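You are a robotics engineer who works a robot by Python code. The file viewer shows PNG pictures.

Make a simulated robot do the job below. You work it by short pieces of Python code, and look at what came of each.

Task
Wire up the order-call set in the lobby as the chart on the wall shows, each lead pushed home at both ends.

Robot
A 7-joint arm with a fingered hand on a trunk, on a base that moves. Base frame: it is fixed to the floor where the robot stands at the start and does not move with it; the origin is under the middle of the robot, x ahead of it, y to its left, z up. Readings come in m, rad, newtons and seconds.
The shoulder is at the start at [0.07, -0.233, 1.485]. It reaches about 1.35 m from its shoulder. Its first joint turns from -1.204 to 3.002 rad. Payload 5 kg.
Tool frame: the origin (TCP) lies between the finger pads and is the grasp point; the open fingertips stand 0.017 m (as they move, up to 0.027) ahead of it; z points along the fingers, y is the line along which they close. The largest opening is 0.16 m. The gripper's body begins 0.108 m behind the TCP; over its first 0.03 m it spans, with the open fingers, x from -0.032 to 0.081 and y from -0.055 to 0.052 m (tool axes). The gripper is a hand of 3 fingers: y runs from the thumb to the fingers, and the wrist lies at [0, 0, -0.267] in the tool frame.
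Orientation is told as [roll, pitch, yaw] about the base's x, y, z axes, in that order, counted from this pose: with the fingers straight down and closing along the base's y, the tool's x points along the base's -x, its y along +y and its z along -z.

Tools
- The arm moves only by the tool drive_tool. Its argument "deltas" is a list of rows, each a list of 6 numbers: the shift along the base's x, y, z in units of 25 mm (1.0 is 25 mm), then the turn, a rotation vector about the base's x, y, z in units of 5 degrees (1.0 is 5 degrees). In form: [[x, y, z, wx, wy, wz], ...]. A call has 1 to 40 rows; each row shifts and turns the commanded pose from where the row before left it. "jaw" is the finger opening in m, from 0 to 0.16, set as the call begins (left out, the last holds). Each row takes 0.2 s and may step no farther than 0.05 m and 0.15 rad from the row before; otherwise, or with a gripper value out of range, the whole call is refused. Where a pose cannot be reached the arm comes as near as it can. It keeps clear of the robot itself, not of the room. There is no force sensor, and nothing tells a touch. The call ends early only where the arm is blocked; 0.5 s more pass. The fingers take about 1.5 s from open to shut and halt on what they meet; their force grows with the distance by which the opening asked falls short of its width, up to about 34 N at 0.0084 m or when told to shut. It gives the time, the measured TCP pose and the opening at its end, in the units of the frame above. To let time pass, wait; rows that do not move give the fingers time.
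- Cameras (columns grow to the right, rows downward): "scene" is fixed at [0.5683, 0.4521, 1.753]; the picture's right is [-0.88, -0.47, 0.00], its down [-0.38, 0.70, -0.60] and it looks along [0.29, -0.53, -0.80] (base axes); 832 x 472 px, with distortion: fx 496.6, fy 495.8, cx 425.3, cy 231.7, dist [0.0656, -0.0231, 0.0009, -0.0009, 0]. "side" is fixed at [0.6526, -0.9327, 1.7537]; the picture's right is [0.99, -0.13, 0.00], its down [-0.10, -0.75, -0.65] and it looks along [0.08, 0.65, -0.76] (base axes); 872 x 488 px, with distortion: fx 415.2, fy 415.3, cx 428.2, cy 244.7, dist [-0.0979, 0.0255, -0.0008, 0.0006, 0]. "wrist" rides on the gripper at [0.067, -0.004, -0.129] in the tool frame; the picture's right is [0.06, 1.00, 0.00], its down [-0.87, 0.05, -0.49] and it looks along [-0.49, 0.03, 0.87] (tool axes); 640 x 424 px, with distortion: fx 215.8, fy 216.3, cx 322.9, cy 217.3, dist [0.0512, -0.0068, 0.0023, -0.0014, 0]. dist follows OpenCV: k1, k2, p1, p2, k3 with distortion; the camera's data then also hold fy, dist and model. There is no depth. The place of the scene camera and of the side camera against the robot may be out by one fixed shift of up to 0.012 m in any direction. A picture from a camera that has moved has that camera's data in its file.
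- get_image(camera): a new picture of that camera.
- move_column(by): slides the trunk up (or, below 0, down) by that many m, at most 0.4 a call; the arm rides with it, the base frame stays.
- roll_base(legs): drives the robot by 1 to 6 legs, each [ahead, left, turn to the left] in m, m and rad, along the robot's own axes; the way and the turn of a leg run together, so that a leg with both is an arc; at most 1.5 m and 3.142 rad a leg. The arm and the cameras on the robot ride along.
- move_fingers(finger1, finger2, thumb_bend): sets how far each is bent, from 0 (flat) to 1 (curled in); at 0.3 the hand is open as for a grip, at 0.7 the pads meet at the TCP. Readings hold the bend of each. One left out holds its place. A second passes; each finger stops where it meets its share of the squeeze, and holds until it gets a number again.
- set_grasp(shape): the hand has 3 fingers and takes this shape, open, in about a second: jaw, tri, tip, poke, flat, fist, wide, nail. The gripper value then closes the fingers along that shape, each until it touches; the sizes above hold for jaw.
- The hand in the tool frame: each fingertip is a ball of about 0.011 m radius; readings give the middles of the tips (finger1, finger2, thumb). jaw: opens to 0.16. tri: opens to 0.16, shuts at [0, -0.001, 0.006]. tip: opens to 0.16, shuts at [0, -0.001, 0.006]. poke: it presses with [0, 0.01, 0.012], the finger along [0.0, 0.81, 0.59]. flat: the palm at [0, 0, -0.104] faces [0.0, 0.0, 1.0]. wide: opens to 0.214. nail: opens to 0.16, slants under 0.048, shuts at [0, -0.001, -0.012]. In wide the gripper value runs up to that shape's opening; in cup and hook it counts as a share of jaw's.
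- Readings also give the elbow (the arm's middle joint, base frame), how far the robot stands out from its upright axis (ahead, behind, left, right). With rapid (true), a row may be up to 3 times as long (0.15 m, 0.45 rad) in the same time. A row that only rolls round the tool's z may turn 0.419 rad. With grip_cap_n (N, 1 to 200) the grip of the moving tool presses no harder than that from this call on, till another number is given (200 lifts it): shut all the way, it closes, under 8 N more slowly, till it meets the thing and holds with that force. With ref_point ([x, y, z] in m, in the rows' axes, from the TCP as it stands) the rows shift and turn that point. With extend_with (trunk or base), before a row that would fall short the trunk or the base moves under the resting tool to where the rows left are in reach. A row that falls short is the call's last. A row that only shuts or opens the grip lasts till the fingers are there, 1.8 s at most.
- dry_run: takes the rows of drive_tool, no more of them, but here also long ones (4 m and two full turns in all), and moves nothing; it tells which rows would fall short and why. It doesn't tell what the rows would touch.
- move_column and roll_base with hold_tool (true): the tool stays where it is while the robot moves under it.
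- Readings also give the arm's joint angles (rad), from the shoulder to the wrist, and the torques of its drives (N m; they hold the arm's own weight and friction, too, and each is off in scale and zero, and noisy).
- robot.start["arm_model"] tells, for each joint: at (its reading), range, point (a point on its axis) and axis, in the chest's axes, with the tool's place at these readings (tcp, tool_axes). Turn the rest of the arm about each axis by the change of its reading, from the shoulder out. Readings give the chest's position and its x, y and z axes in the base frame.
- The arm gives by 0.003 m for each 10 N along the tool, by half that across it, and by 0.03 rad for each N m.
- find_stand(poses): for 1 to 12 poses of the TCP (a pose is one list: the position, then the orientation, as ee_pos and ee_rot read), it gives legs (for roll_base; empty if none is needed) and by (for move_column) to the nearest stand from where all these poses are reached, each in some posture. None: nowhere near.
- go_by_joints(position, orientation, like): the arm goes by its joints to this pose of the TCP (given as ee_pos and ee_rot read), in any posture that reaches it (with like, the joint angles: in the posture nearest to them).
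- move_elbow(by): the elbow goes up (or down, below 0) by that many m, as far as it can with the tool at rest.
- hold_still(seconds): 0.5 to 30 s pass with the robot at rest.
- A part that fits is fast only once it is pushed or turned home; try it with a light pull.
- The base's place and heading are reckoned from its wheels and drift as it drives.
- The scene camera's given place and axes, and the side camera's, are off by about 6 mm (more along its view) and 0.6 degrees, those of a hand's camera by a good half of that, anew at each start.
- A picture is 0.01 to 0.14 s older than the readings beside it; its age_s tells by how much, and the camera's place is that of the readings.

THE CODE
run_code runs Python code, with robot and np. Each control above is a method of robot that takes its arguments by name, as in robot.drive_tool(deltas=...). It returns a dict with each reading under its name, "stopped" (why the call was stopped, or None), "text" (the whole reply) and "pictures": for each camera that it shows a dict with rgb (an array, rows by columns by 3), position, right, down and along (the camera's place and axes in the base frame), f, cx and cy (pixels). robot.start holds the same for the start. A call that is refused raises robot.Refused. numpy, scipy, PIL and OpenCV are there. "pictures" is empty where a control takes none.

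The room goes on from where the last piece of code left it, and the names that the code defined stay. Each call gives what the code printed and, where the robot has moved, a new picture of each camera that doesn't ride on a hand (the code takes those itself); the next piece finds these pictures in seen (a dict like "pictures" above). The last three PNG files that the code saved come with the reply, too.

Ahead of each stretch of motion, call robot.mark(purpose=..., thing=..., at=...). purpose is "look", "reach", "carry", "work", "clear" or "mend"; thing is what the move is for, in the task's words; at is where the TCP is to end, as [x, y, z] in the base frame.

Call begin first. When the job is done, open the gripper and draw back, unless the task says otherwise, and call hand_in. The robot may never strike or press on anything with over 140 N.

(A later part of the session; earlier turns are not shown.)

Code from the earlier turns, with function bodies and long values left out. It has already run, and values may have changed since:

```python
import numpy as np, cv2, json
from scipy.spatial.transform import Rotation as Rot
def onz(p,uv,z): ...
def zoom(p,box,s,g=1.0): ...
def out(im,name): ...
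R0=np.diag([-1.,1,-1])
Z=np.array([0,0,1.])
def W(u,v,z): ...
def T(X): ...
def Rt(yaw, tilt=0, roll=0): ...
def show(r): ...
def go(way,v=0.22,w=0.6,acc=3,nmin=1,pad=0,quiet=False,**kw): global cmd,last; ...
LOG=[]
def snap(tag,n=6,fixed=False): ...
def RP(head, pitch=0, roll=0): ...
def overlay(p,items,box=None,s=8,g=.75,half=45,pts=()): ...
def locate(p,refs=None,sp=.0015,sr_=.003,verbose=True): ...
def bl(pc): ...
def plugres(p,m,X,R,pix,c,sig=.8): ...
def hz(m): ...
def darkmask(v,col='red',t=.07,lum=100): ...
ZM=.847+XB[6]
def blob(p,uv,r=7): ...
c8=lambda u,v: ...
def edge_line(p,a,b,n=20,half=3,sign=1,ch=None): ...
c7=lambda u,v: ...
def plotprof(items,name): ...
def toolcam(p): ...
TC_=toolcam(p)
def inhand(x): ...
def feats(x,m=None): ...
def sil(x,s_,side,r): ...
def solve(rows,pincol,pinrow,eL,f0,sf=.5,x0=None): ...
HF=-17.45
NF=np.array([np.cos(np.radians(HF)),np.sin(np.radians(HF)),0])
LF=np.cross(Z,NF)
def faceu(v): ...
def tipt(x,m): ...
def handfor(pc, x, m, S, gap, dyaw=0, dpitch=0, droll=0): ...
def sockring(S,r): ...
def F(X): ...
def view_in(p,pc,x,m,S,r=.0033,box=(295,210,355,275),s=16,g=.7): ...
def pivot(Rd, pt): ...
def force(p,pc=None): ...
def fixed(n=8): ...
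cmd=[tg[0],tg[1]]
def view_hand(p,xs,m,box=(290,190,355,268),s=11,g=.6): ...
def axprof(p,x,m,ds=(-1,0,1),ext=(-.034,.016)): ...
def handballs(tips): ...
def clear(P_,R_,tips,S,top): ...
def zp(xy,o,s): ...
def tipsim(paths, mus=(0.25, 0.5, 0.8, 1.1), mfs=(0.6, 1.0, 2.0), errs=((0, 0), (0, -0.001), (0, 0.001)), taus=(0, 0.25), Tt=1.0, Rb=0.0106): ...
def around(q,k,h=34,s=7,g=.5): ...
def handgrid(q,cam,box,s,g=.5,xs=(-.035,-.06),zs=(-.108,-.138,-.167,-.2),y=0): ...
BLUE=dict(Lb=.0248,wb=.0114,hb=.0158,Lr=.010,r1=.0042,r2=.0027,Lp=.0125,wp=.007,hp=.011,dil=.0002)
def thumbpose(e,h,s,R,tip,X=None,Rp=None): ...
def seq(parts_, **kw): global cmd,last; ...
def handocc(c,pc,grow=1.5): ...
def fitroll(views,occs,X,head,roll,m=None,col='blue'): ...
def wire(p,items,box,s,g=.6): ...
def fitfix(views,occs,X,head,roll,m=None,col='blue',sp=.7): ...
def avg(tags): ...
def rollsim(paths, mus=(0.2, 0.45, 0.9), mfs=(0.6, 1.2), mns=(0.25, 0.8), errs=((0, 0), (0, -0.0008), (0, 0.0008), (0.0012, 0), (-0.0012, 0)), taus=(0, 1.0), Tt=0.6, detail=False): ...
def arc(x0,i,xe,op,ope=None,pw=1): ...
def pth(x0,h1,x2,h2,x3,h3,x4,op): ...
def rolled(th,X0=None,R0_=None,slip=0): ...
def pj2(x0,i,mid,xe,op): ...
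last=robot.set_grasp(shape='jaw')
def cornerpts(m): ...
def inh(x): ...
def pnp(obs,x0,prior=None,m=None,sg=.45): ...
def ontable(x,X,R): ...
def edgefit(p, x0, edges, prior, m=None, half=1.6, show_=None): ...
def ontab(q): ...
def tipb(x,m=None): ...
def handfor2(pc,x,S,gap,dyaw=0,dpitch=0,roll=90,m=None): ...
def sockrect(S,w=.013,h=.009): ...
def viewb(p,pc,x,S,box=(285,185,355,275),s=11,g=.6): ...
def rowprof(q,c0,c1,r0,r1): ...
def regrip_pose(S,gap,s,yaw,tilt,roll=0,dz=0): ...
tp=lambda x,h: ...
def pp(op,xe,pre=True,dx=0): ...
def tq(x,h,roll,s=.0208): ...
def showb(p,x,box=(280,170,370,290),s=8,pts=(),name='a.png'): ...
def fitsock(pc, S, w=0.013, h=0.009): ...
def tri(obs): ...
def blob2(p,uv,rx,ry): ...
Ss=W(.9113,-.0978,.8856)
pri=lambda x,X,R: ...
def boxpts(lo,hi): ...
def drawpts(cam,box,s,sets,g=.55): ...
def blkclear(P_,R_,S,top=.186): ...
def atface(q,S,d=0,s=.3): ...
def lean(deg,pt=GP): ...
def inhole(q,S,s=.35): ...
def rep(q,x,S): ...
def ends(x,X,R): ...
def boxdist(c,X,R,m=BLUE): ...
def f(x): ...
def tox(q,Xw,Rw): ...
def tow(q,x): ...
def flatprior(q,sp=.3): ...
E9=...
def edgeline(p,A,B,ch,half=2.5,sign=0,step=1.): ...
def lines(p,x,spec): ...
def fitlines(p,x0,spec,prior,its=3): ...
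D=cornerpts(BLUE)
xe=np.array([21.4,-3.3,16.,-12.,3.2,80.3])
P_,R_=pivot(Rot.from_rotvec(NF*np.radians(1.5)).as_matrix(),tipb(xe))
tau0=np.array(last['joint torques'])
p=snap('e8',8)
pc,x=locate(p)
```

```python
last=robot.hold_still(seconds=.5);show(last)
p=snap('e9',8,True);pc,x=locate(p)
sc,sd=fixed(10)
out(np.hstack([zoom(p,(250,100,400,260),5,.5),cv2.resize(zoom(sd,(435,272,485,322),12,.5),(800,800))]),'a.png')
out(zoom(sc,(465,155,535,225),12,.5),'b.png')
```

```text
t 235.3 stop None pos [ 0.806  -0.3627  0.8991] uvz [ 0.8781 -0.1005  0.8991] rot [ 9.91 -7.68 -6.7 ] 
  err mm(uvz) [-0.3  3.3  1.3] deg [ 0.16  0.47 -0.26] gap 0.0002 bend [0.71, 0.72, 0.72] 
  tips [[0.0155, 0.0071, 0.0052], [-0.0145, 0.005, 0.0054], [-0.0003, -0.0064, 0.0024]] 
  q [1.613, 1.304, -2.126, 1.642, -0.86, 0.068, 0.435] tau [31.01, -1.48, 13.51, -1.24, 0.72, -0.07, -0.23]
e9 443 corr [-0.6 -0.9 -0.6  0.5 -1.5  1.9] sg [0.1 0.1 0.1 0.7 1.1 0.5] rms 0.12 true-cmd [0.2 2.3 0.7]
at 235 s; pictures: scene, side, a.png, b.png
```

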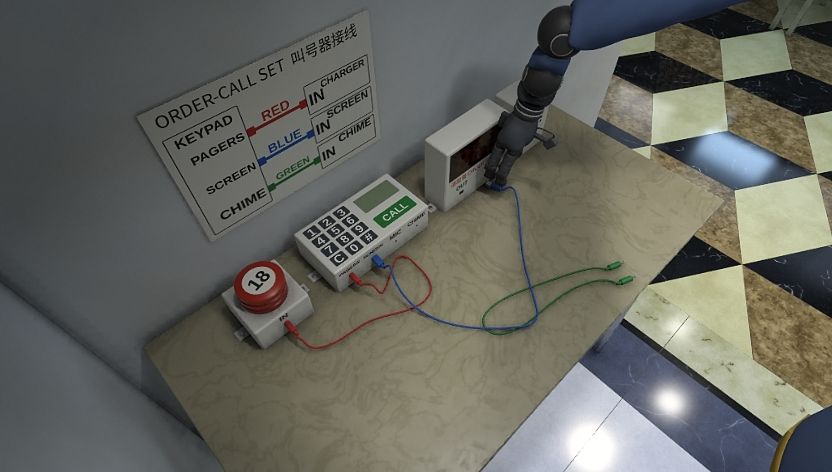

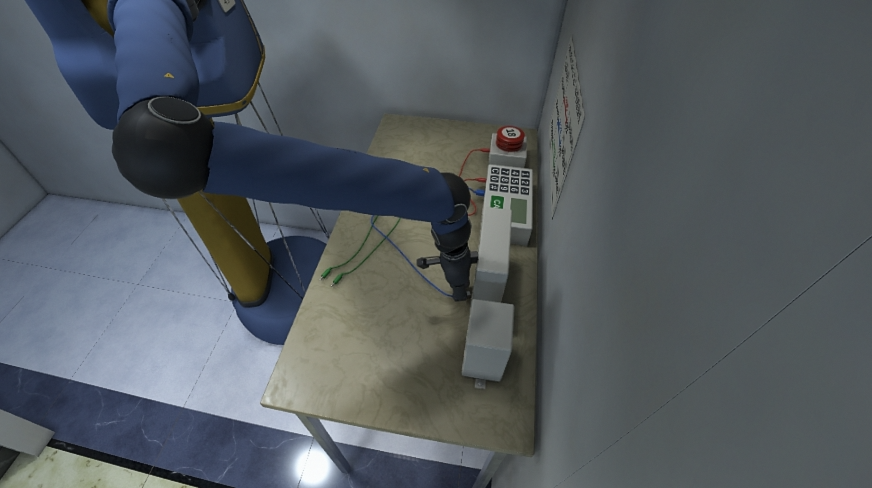

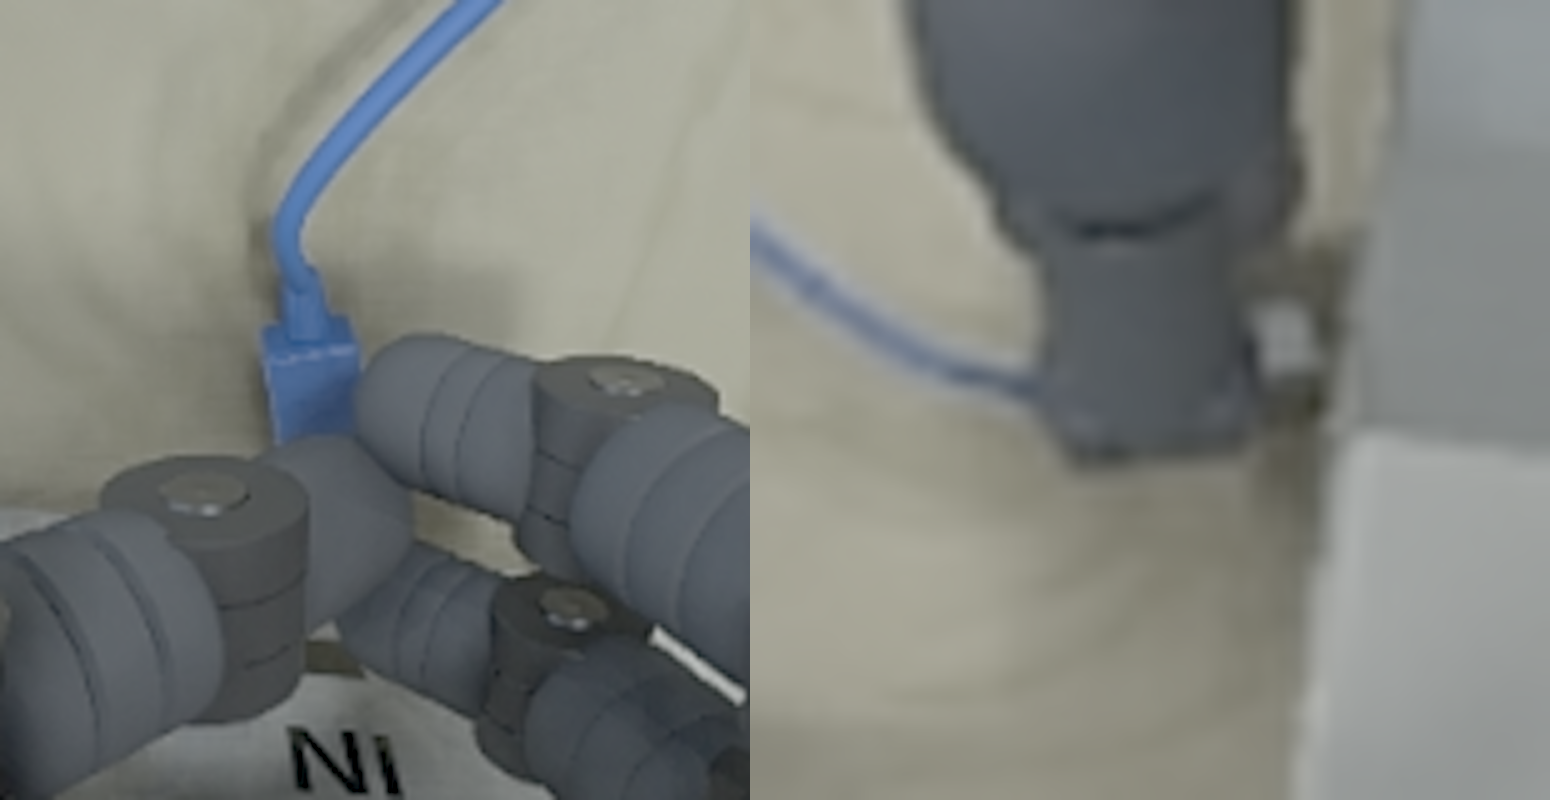

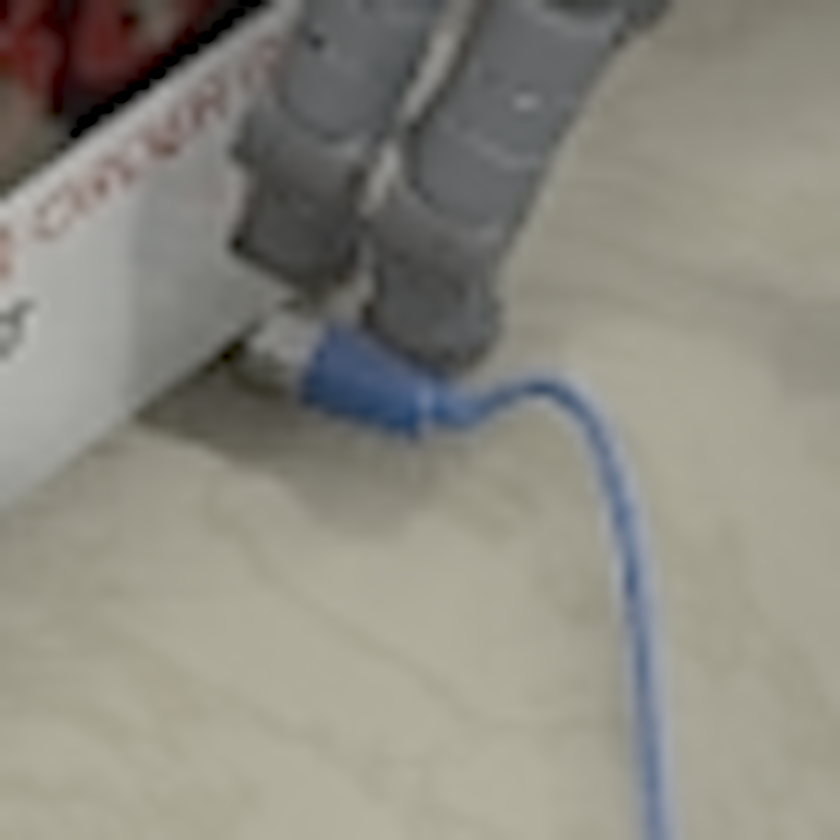

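```python
byt={q['tag']:q for q in LOG}
for t in ['nail1','nail2','nail3','nail4','nail5','nail6','nail7','nail8','nail9','nail10','nail11','chg1','chg3','chg5','chg7','r2a','r2b','r2c','r2d','r2e','r2pre','r2in2','r2in4','b1','b2','b3','b4','b5','b6']:
    q=byt[t];e=Rot.from_matrix(q['R']@R0.T).as_euler('ZXY',degrees=True);B=(q['ee']+q['tips']@q['R'].T)
    print(t,T(q['ee']).round(4),e.round(1),'dz',round(1000*(q['ee'][2]-q['cmd'][0][2]),1),'y',(q['tips'][:,1]*1000).round(1),'z',(q['tips'][:,2]*1000).round(1),'h',((B[:,2]-ZM)*1000).round(1))
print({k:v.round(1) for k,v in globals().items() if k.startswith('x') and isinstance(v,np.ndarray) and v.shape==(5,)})
tiles=[]
for t in ['nail3','nail4','nail5','nail8','nail9','nail11','r2c','r2d']:
    im=zoom(byt[t],(275,175,375,295),3.5,.55);cv2.putText(im,t,(2,14),0,.55,(255,255,0));tiles.append(im)
out(np.vstack([np.hstack(tiles[:4]),np.hstack(tiles[4:])]),'b.png')
o=(250,100);A_=onz(pc,zp((318,440),o,5),ZM+.0118);B_=onz(pc,zp((311,352),o,5),ZM+.0118);hd=np.degrees(np.arctan2(*(A_-B_)[[1,0]]))
XB,RB,a_,e_=fitfix([sc],[None],B_+RP(hd)[:,0]*.0248,hd,90,sp=.1);print(T(XB),a_,e_,T(B_+RP(hd)[:,0]*.0248),hd)
E11=[('rQ','fQ',.1,.5),('rP','fP',.45,.6),('rL','rO',.05,.2),('rL','rO',.8,.95),('rQ','rL',.2,.8),('rP','rO',.2,.8)]
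xe,pts=edgefit(p,tox(pc,XB,RB),E11,flatprior(pc));XW,RW=tow(pc,xe);print(T(XW),np.degrees(np.arctan2(RW[1,0],RW[0,0])))
X,R=inh(xe);box=(285,140,345,210);out(np.hstack([wire(TC_|{'f32':p['f32']},[(BLUE,X,R)],box,11,.6),cv2.resize(overlay(sc,[(BLUE,XW,RW)],half=14,s=24,g=.5),(770,770))]),'a.png')
```

```text
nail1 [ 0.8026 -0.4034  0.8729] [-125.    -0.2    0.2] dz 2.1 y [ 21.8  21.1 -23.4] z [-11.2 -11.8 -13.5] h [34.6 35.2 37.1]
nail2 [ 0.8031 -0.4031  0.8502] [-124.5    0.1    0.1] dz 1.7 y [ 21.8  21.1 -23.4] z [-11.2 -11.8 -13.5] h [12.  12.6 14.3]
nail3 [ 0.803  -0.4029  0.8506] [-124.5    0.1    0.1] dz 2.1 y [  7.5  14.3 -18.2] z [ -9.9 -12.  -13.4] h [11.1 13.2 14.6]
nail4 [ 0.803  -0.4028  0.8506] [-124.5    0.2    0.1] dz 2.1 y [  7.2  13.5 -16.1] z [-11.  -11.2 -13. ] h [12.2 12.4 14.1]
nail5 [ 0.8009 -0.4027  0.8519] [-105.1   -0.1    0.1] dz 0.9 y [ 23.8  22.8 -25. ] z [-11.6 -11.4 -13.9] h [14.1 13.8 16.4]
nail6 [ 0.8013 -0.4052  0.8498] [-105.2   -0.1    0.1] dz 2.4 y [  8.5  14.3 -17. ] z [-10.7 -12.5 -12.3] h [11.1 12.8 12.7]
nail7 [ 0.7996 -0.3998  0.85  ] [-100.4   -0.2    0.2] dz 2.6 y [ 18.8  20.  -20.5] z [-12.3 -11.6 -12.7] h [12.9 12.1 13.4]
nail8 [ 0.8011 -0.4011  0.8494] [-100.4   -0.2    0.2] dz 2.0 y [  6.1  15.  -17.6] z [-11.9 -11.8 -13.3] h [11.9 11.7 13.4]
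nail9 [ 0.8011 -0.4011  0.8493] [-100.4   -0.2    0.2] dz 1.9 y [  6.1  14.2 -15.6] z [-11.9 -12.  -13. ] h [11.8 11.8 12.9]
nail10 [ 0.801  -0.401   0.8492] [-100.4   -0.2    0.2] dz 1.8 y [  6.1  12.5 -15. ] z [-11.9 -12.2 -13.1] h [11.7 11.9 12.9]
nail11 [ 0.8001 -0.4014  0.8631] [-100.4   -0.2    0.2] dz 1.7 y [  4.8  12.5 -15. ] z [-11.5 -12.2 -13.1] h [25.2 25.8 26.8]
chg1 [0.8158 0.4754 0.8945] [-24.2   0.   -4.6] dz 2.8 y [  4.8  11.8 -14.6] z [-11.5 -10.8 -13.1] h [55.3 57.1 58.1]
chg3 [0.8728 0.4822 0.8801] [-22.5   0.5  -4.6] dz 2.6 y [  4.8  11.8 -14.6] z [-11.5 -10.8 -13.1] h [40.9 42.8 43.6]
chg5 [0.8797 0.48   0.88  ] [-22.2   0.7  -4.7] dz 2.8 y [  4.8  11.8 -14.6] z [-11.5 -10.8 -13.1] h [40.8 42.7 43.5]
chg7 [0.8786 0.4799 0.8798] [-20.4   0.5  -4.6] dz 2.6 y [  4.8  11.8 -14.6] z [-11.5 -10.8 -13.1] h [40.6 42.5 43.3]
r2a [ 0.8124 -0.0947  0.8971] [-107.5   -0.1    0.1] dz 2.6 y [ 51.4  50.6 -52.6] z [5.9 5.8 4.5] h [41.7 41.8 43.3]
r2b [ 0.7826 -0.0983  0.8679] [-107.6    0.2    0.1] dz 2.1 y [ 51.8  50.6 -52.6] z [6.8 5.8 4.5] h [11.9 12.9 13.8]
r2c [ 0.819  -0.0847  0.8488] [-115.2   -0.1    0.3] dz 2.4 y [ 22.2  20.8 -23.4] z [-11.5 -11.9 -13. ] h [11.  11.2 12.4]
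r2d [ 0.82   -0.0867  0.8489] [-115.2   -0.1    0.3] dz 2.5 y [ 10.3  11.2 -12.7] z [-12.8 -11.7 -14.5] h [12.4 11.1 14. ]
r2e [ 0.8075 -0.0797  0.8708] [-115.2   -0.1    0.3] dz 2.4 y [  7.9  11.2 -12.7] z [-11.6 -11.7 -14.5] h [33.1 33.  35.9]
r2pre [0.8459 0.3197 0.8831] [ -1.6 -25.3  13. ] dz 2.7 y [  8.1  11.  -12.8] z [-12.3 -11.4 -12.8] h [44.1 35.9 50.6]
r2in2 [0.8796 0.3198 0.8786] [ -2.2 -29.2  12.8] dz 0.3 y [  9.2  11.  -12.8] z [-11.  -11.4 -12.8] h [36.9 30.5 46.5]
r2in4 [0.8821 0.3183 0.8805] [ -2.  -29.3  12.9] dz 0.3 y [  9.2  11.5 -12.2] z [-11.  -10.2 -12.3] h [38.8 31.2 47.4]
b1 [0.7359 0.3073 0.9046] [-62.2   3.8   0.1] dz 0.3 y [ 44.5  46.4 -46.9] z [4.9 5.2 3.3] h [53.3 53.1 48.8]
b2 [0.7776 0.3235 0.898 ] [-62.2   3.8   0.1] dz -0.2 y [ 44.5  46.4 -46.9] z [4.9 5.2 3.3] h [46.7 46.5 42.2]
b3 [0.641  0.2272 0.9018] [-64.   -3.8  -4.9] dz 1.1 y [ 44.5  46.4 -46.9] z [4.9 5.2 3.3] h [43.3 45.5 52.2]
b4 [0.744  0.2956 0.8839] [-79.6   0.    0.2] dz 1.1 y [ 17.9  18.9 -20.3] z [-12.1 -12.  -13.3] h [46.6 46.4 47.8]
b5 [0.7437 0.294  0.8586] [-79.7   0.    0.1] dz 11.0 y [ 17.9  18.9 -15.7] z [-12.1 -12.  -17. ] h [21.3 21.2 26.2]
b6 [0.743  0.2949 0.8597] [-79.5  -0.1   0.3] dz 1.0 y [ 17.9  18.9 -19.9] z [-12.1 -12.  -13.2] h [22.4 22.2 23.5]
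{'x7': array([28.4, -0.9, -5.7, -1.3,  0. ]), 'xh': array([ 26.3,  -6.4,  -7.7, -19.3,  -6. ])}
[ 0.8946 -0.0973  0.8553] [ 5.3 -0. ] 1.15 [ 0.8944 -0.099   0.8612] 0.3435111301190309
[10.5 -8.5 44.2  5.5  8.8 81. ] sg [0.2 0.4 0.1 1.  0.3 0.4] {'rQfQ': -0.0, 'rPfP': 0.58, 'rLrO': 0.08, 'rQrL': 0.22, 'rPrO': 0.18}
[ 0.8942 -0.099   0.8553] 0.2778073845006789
at 235 s; pictures: b.png, a.png
```

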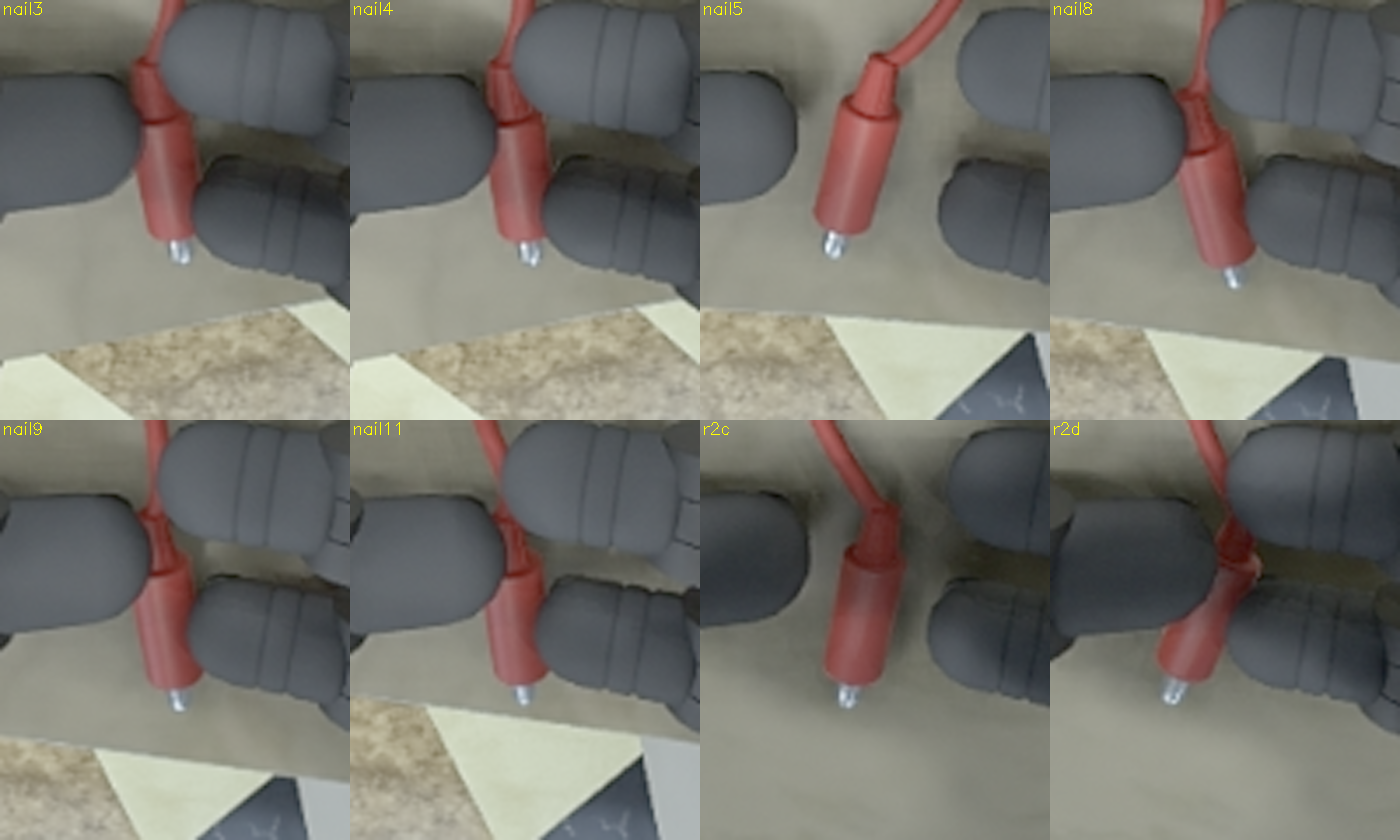

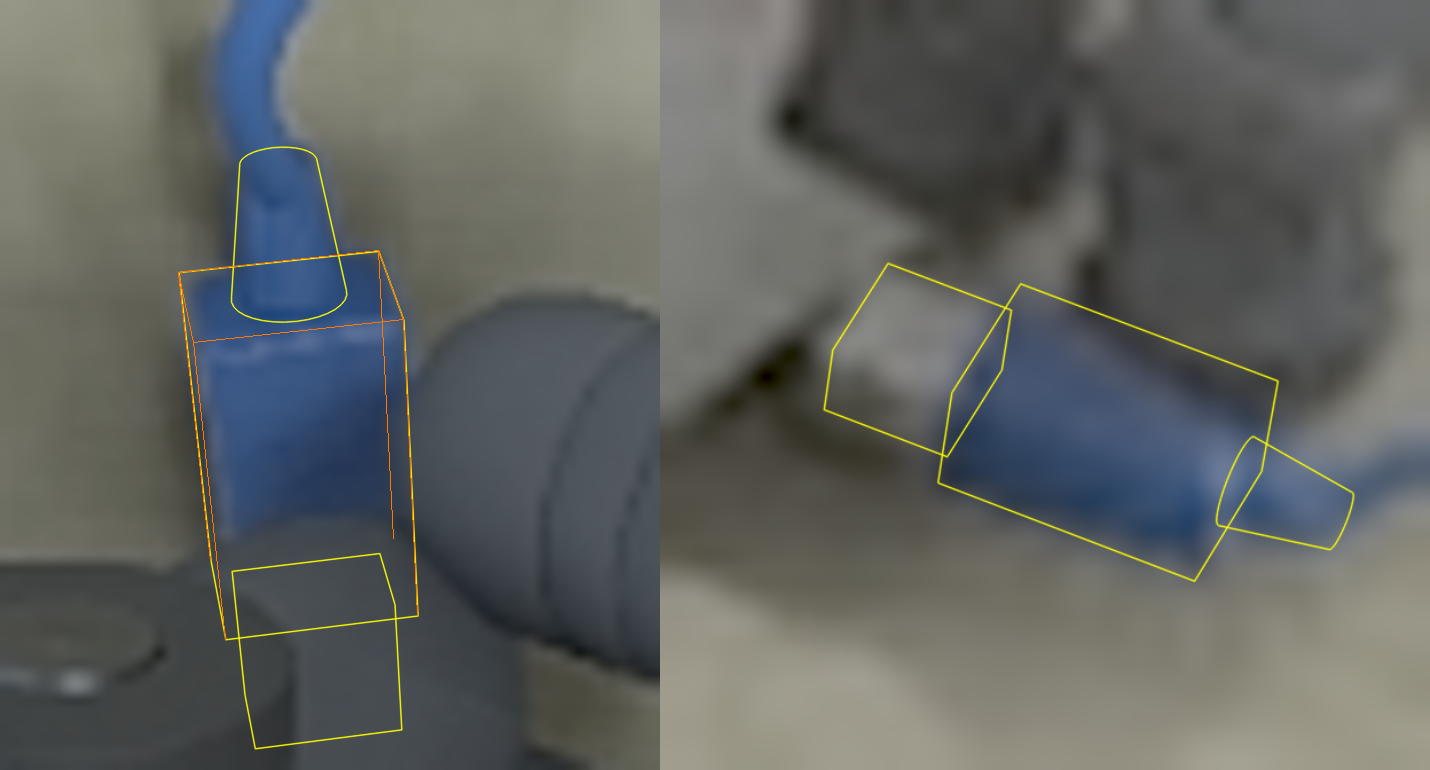

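```python
XB,RB=XW,RW;aB=RB[:,0];eB=np.cross(Z,aB)
OFF=np.array([.0003,.0024,.0014])
Rg=Rt(HF+10,5,1.5);Pg=XB-aB*.0222+eB*.0008;Pg=np.r_[Pg[:2],ZM-.0002]-OFF
robot.mark(purpose='mend',thing='blue lead, second plug: pick it up again',at=[float(a) for a in Pg])
Ph=Pg-NF*.022+Z*.056
go([(cmd[0]-NF*.012+Z*.002,cmd[1]),(Ph,Rg)],v=.06,acc=2,quiet=True)
last=robot.set_grasp(shape='nail');print(last['fingertips'])
seq([([(Ph-Z*.008,Rg)],.012,1,1),([(Pg+Z*.014,Rg)],.04,2,0)],jaw=.029,grip_cap_n=20)
p=snap('f0',8,True);pc,x=locate(p);print(((bl(pc)[:,2]-ZM)*1000).round(1),clear(pc['ee'],pc['R'],pc['tips'],Ss,.185))
xe,pts=edgefit(p,tox(pc,XB,RB),E9,flatprior(pc));XB,RB=tow(pc,xe);print(T(XB),np.degrees(np.arctan2(RB[1,0],RB[0,0])))
showb(p,xe,box=(280,165,360,265),s=8,pts=pts)
```

```text
[[0.015, 0.0862, 0.008], [-0.0148, 0.0855, 0.008], [0.0001, -0.0882, 0.0078]]
t 240.3 stop None pos [ 0.7998 -0.3651  0.8635] uvz [ 0.8729 -0.1047  0.8635] rot [ 1.83 -4.76 -7.68] 
  err mm(uvz) [-0.3  2.9  1.7] deg [ 0.36  0.2  -0.07] gap 0.029 bend [0.68, 0.68, 0.53] 
  tips [[0.0147, 0.0254, -0.0117], [-0.0153, 0.0234, -0.0116], [0.0006, -0.0273, -0.0138]] 
  q [1.576, 1.223, -2.152, 1.628, -0.908, -0.049, 0.522] tau [33.27, -0.43, 12.84, -1.37, 0.4, -0.16, -0.29]
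f0 224 corr [-0.4 -0.3 -1.2  3.5  4.1  0.2] sg [0.1 0.2 0.2 1.7 2.9 0.7] rms 0.18 true-cmd [0.1 2.5 0.5]
[24.3 26.5 25.7] {'thumb0': np.float64(18.3), 'table': np.float64(13.7), 'thumb1': np.float64(15.7), 'thumb2': np.float64(15.7), 'f20': np.float64(18.2), 'f21': np.float64(22.4)}
[21.8  3.3  8.7 10.2  4.8 88.8] sg [0.2 0.1 0.3 0.3 0.3 0.3] {'fQfP': 0.23, 'rQfQ': 0.3, 'rPfP': -0.27, 'tQtP': 0.15, 'rLrO': -0.55, 'bPtP': -0.16, 'bQtQ': 0.15}
[ 0.894  -0.0976  0.8555] 2.627326803840513
at 240 s; pictures: scene, side, a.png
```

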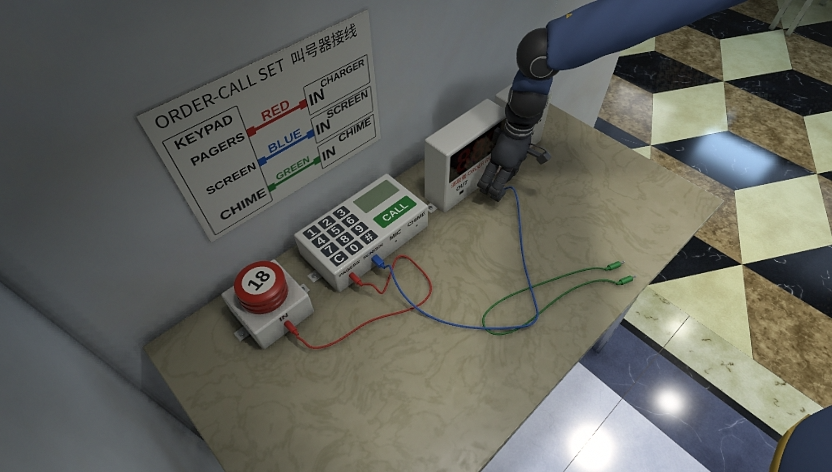

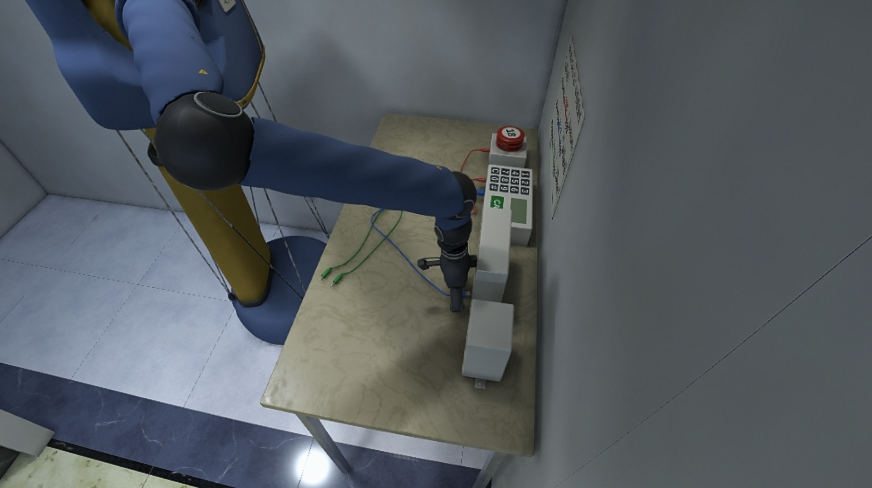

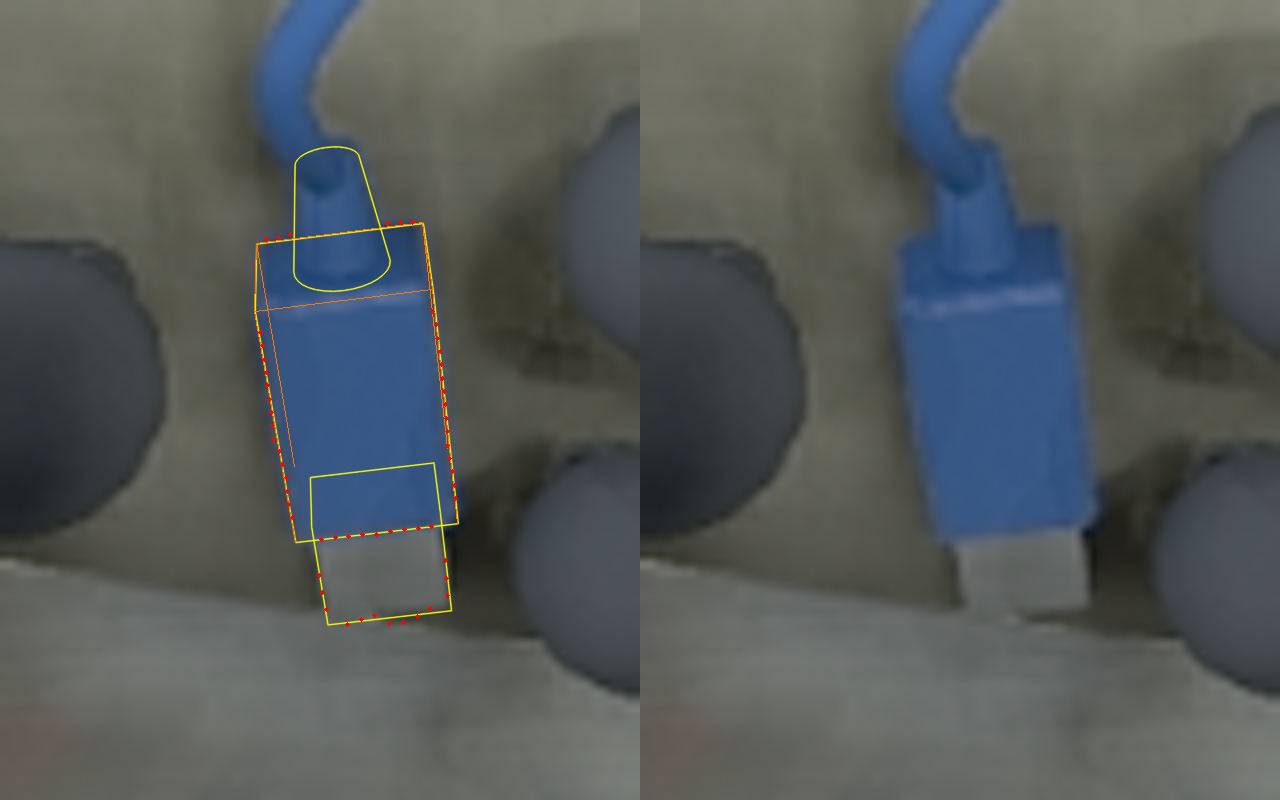

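```python
fw=-cmd[1][:,0]*[1,1,0]
go([(Pg+fw*.0022+Z*.0003,Rg)],v=.025,acc=2,quiet=True)
q=snap('f1',6);pq,x=locate(q);print(((bl(pq)[:,2]-ZM)*1000).round(1),last['joint torques'],1000*(q['ee'][2]-cmd[0][2]))
xe1,pts=edgefit(q,tox(pq,XB,RB),E9,flatprior(pq))
go([tuple(cmd)],acc=1,jaw=.006,grip_cap_n=8,pad=2)
p=snap('f2',8);pc,x=locate(p);print(((bl(pc)[:,2]-ZM)*1000).round(1))
showb(q,xe1,box=(280,185,360,285),s=8,pts=pts,name='b.png')
showb(p,xe1,box=(280,185,360,285),s=8)
```

```text
f1 186 corr [ 0.9  0.3 -0.3  1.9  2.8  1. ] sg [0.1 0.2 0.2 2.  3.3 0.9] rms 0.21 true-cmd [0.2 2.6 1.6]
[11.6 14.4 12.5] [32.36, -0.18, 11.94, -1.46, 0.78, -0.29, -0.3] 1.8857028085748073
[20.7  3.6 -3.9 10.2  5.  88.9] sg [0.2 0.1 0.1 0.3 0.3 0.3] {'fQfP': 0.48, 'rQfQ': 0.1, 'rPfP': -0.16, 'tQtP': -0.37, 'rLrO': -0.5, 'bPtP': -0.09, 'bQtQ': 0.12}
t 242.5 stop None pos [ 0.8019 -0.3653  0.8472] uvz [ 0.875  -0.1042  0.8472] rot [ 1.83 -4.76 -7.68] 
  err mm(uvz) [-0.4  2.9 -0.9] deg [ 0.36  0.2  -0.07] gap 0.0155 bend [0.72, 0.72, 0.58] 
  tips [[0.015, 0.0168, -0.0128], [-0.0151, 0.0168, -0.0135], [0.0001, -0.0171, -0.0142]] 
  q [1.55, 1.21, -2.15, 1.607, -0.883, -0.047, 0.518] tau [34.24, 1.25, 12.38, -1.06, 0.33, -0.27, -0.26]
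f2 181 corr [-0.3 -0.4  1.   2.3  0.6  0.9] sg [0.1 0.2 0.2 1.7 2.4 0.8] rms 0.2 true-cmd [0.2 2.5 0.1]
[10.9 14.1 12.4]
at 243 s; pictures: scene, side, b.png, a.png
```

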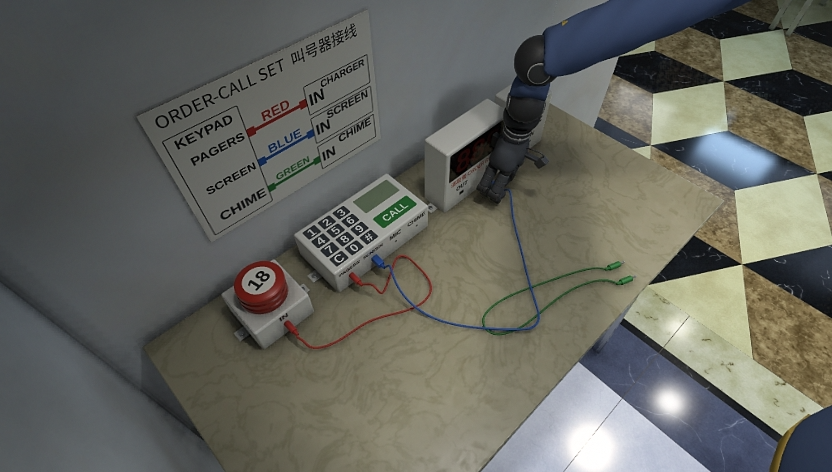

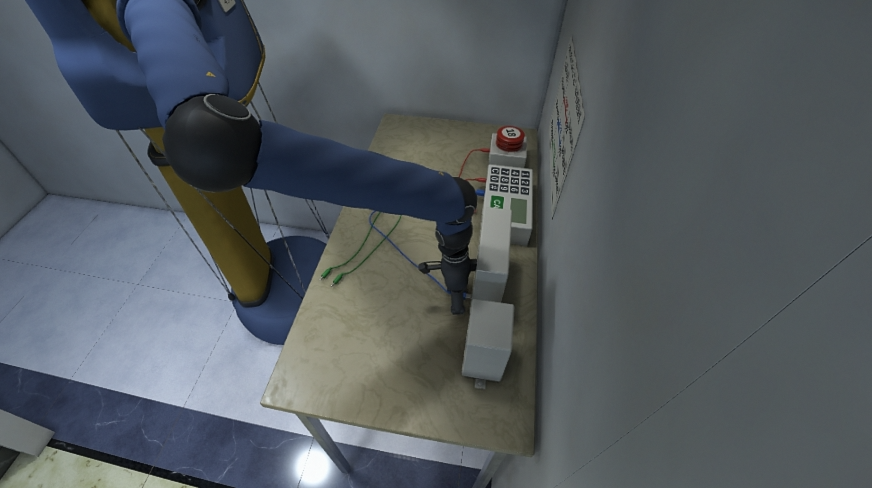

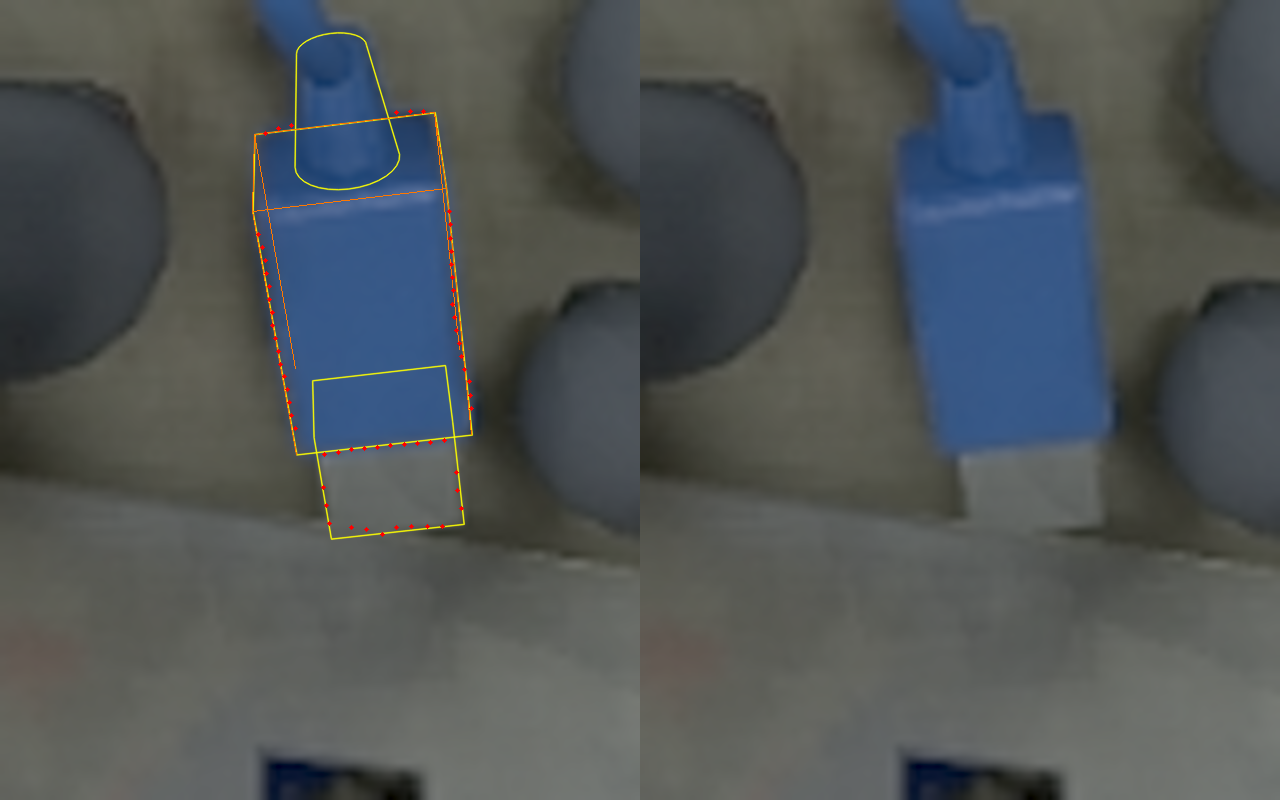

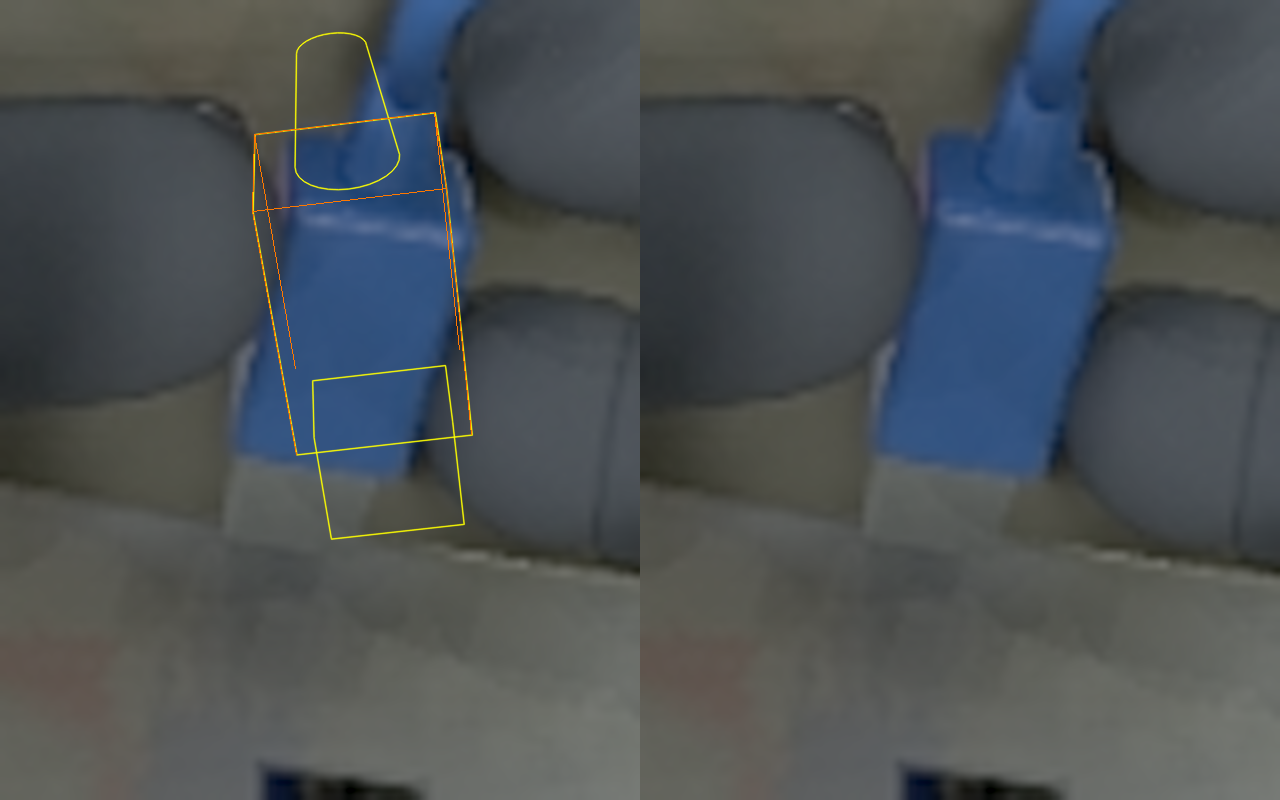

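```python
go([tuple(cmd)],acc=1,jaw=0.,grip_cap_n=20,pad=2)
p=snap('f3',8);pc,x=locate(p);print(((bl(pc)[:,2]-ZM)*1000).round(1));pf3=pc
E12=[('fQ','fP',.15,.85),('rP','fP',.03,.25),('rQ','fQ',.7,.95),('rL','rO',.05,.2),('bQ','tQ',.5,.85),('bP','tP',.5,.85)]
xe,pts=edgefit(p,[23,-2.8,-5.2,-8,5,88],E12,flatprior(pc,sp=1.5))
showb(p,xe,box=(285,185,355,270),s=10,pts=pts,name='b.png')
robot.mark(purpose='carry',thing='blue lead, second plug, to screen IN',at=[float(a) for a in W(.872,-.1,.881)])
go([(cmd[0]+Z*.008-NF*.001,cmd[1]),(cmd[0]+Z*.03-NF*.01,cmd[1])],v=.04,acc=2)
p=snap('f4',8);pc,x=locate(p)
showb(p,xe,box=(285,185,355,270),s=10)
```

```text
t 243.6 stop None pos [ 0.8014 -0.365   0.8481] uvz [ 0.8744 -0.1041  0.8481] rot [ 1.83 -4.87 -7.68] 
  err mm(uvz) [-1.   3.1 -0. ] deg [ 0.34  0.08 -0.07] gap 0.0096 bend [0.73, 0.73, 0.59] 
  tips [[0.0157, 0.0136, -0.013], [-0.0146, 0.0151, -0.0119], [0.0002, -0.0164, -0.0132]] 
  q [1.55, 1.211, -2.15, 1.607, -0.885, -0.049, 0.518] tau [32.97, 0.13, 11.74, -1.34, 0.35, -0.03, -0.25]
f3 191 corr [ 0.2 -0.7  1.   1.1  0.6  0.7] sg [0.1 0.2 0.2 1.6 2.3 0.8] rms 0.19 true-cmd [0.2 2.5 1. ]
[11.8 13.3 12.3]
[ 22.6  -2.1  -4.4 -10.2   3.5  91.4] sg [0.2 0.2 0.1 0.6 1.9 2.3] {'fQfP': 0.15, 'rPfP': -0.03, 'rQfQ': 0.3, 'rLrO': -0.58, 'bQtQ': 0.24, 'bPtP': -0.6}
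t 245.0 stop None pos [ 0.7919 -0.3619  0.8785] uvz [ 0.8644 -0.104   0.8785] rot [ 1.83 -4.87 -7.68] 
  err mm(uvz) [-1.   3.2  0.4] deg [ 0.34  0.08 -0.07] gap 0.0073 bend [0.73, 0.73, 0.59] 
  tips [[0.0152, 0.0146, -0.0118], [-0.0146, 0.0151, -0.0119], [0.0002, -0.0159, -0.013]] 
  q [1.588, 1.25, -2.128, 1.663, -0.942, -0.063, 0.527] tau [32.58, -1.02, 12.77, -1.06, 0.19, -0.19, -0.21]
f4 279 corr [ 0.1 -0.4 -0.5  3.3  4.  -0.2] sg [0.1 0.2 0.1 1.3 2.1 0.6] rms 0.17 true-cmd [ 0.1  2.9 -0.1]
at 245 s; pictures: scene, side, b.png, a.png
```

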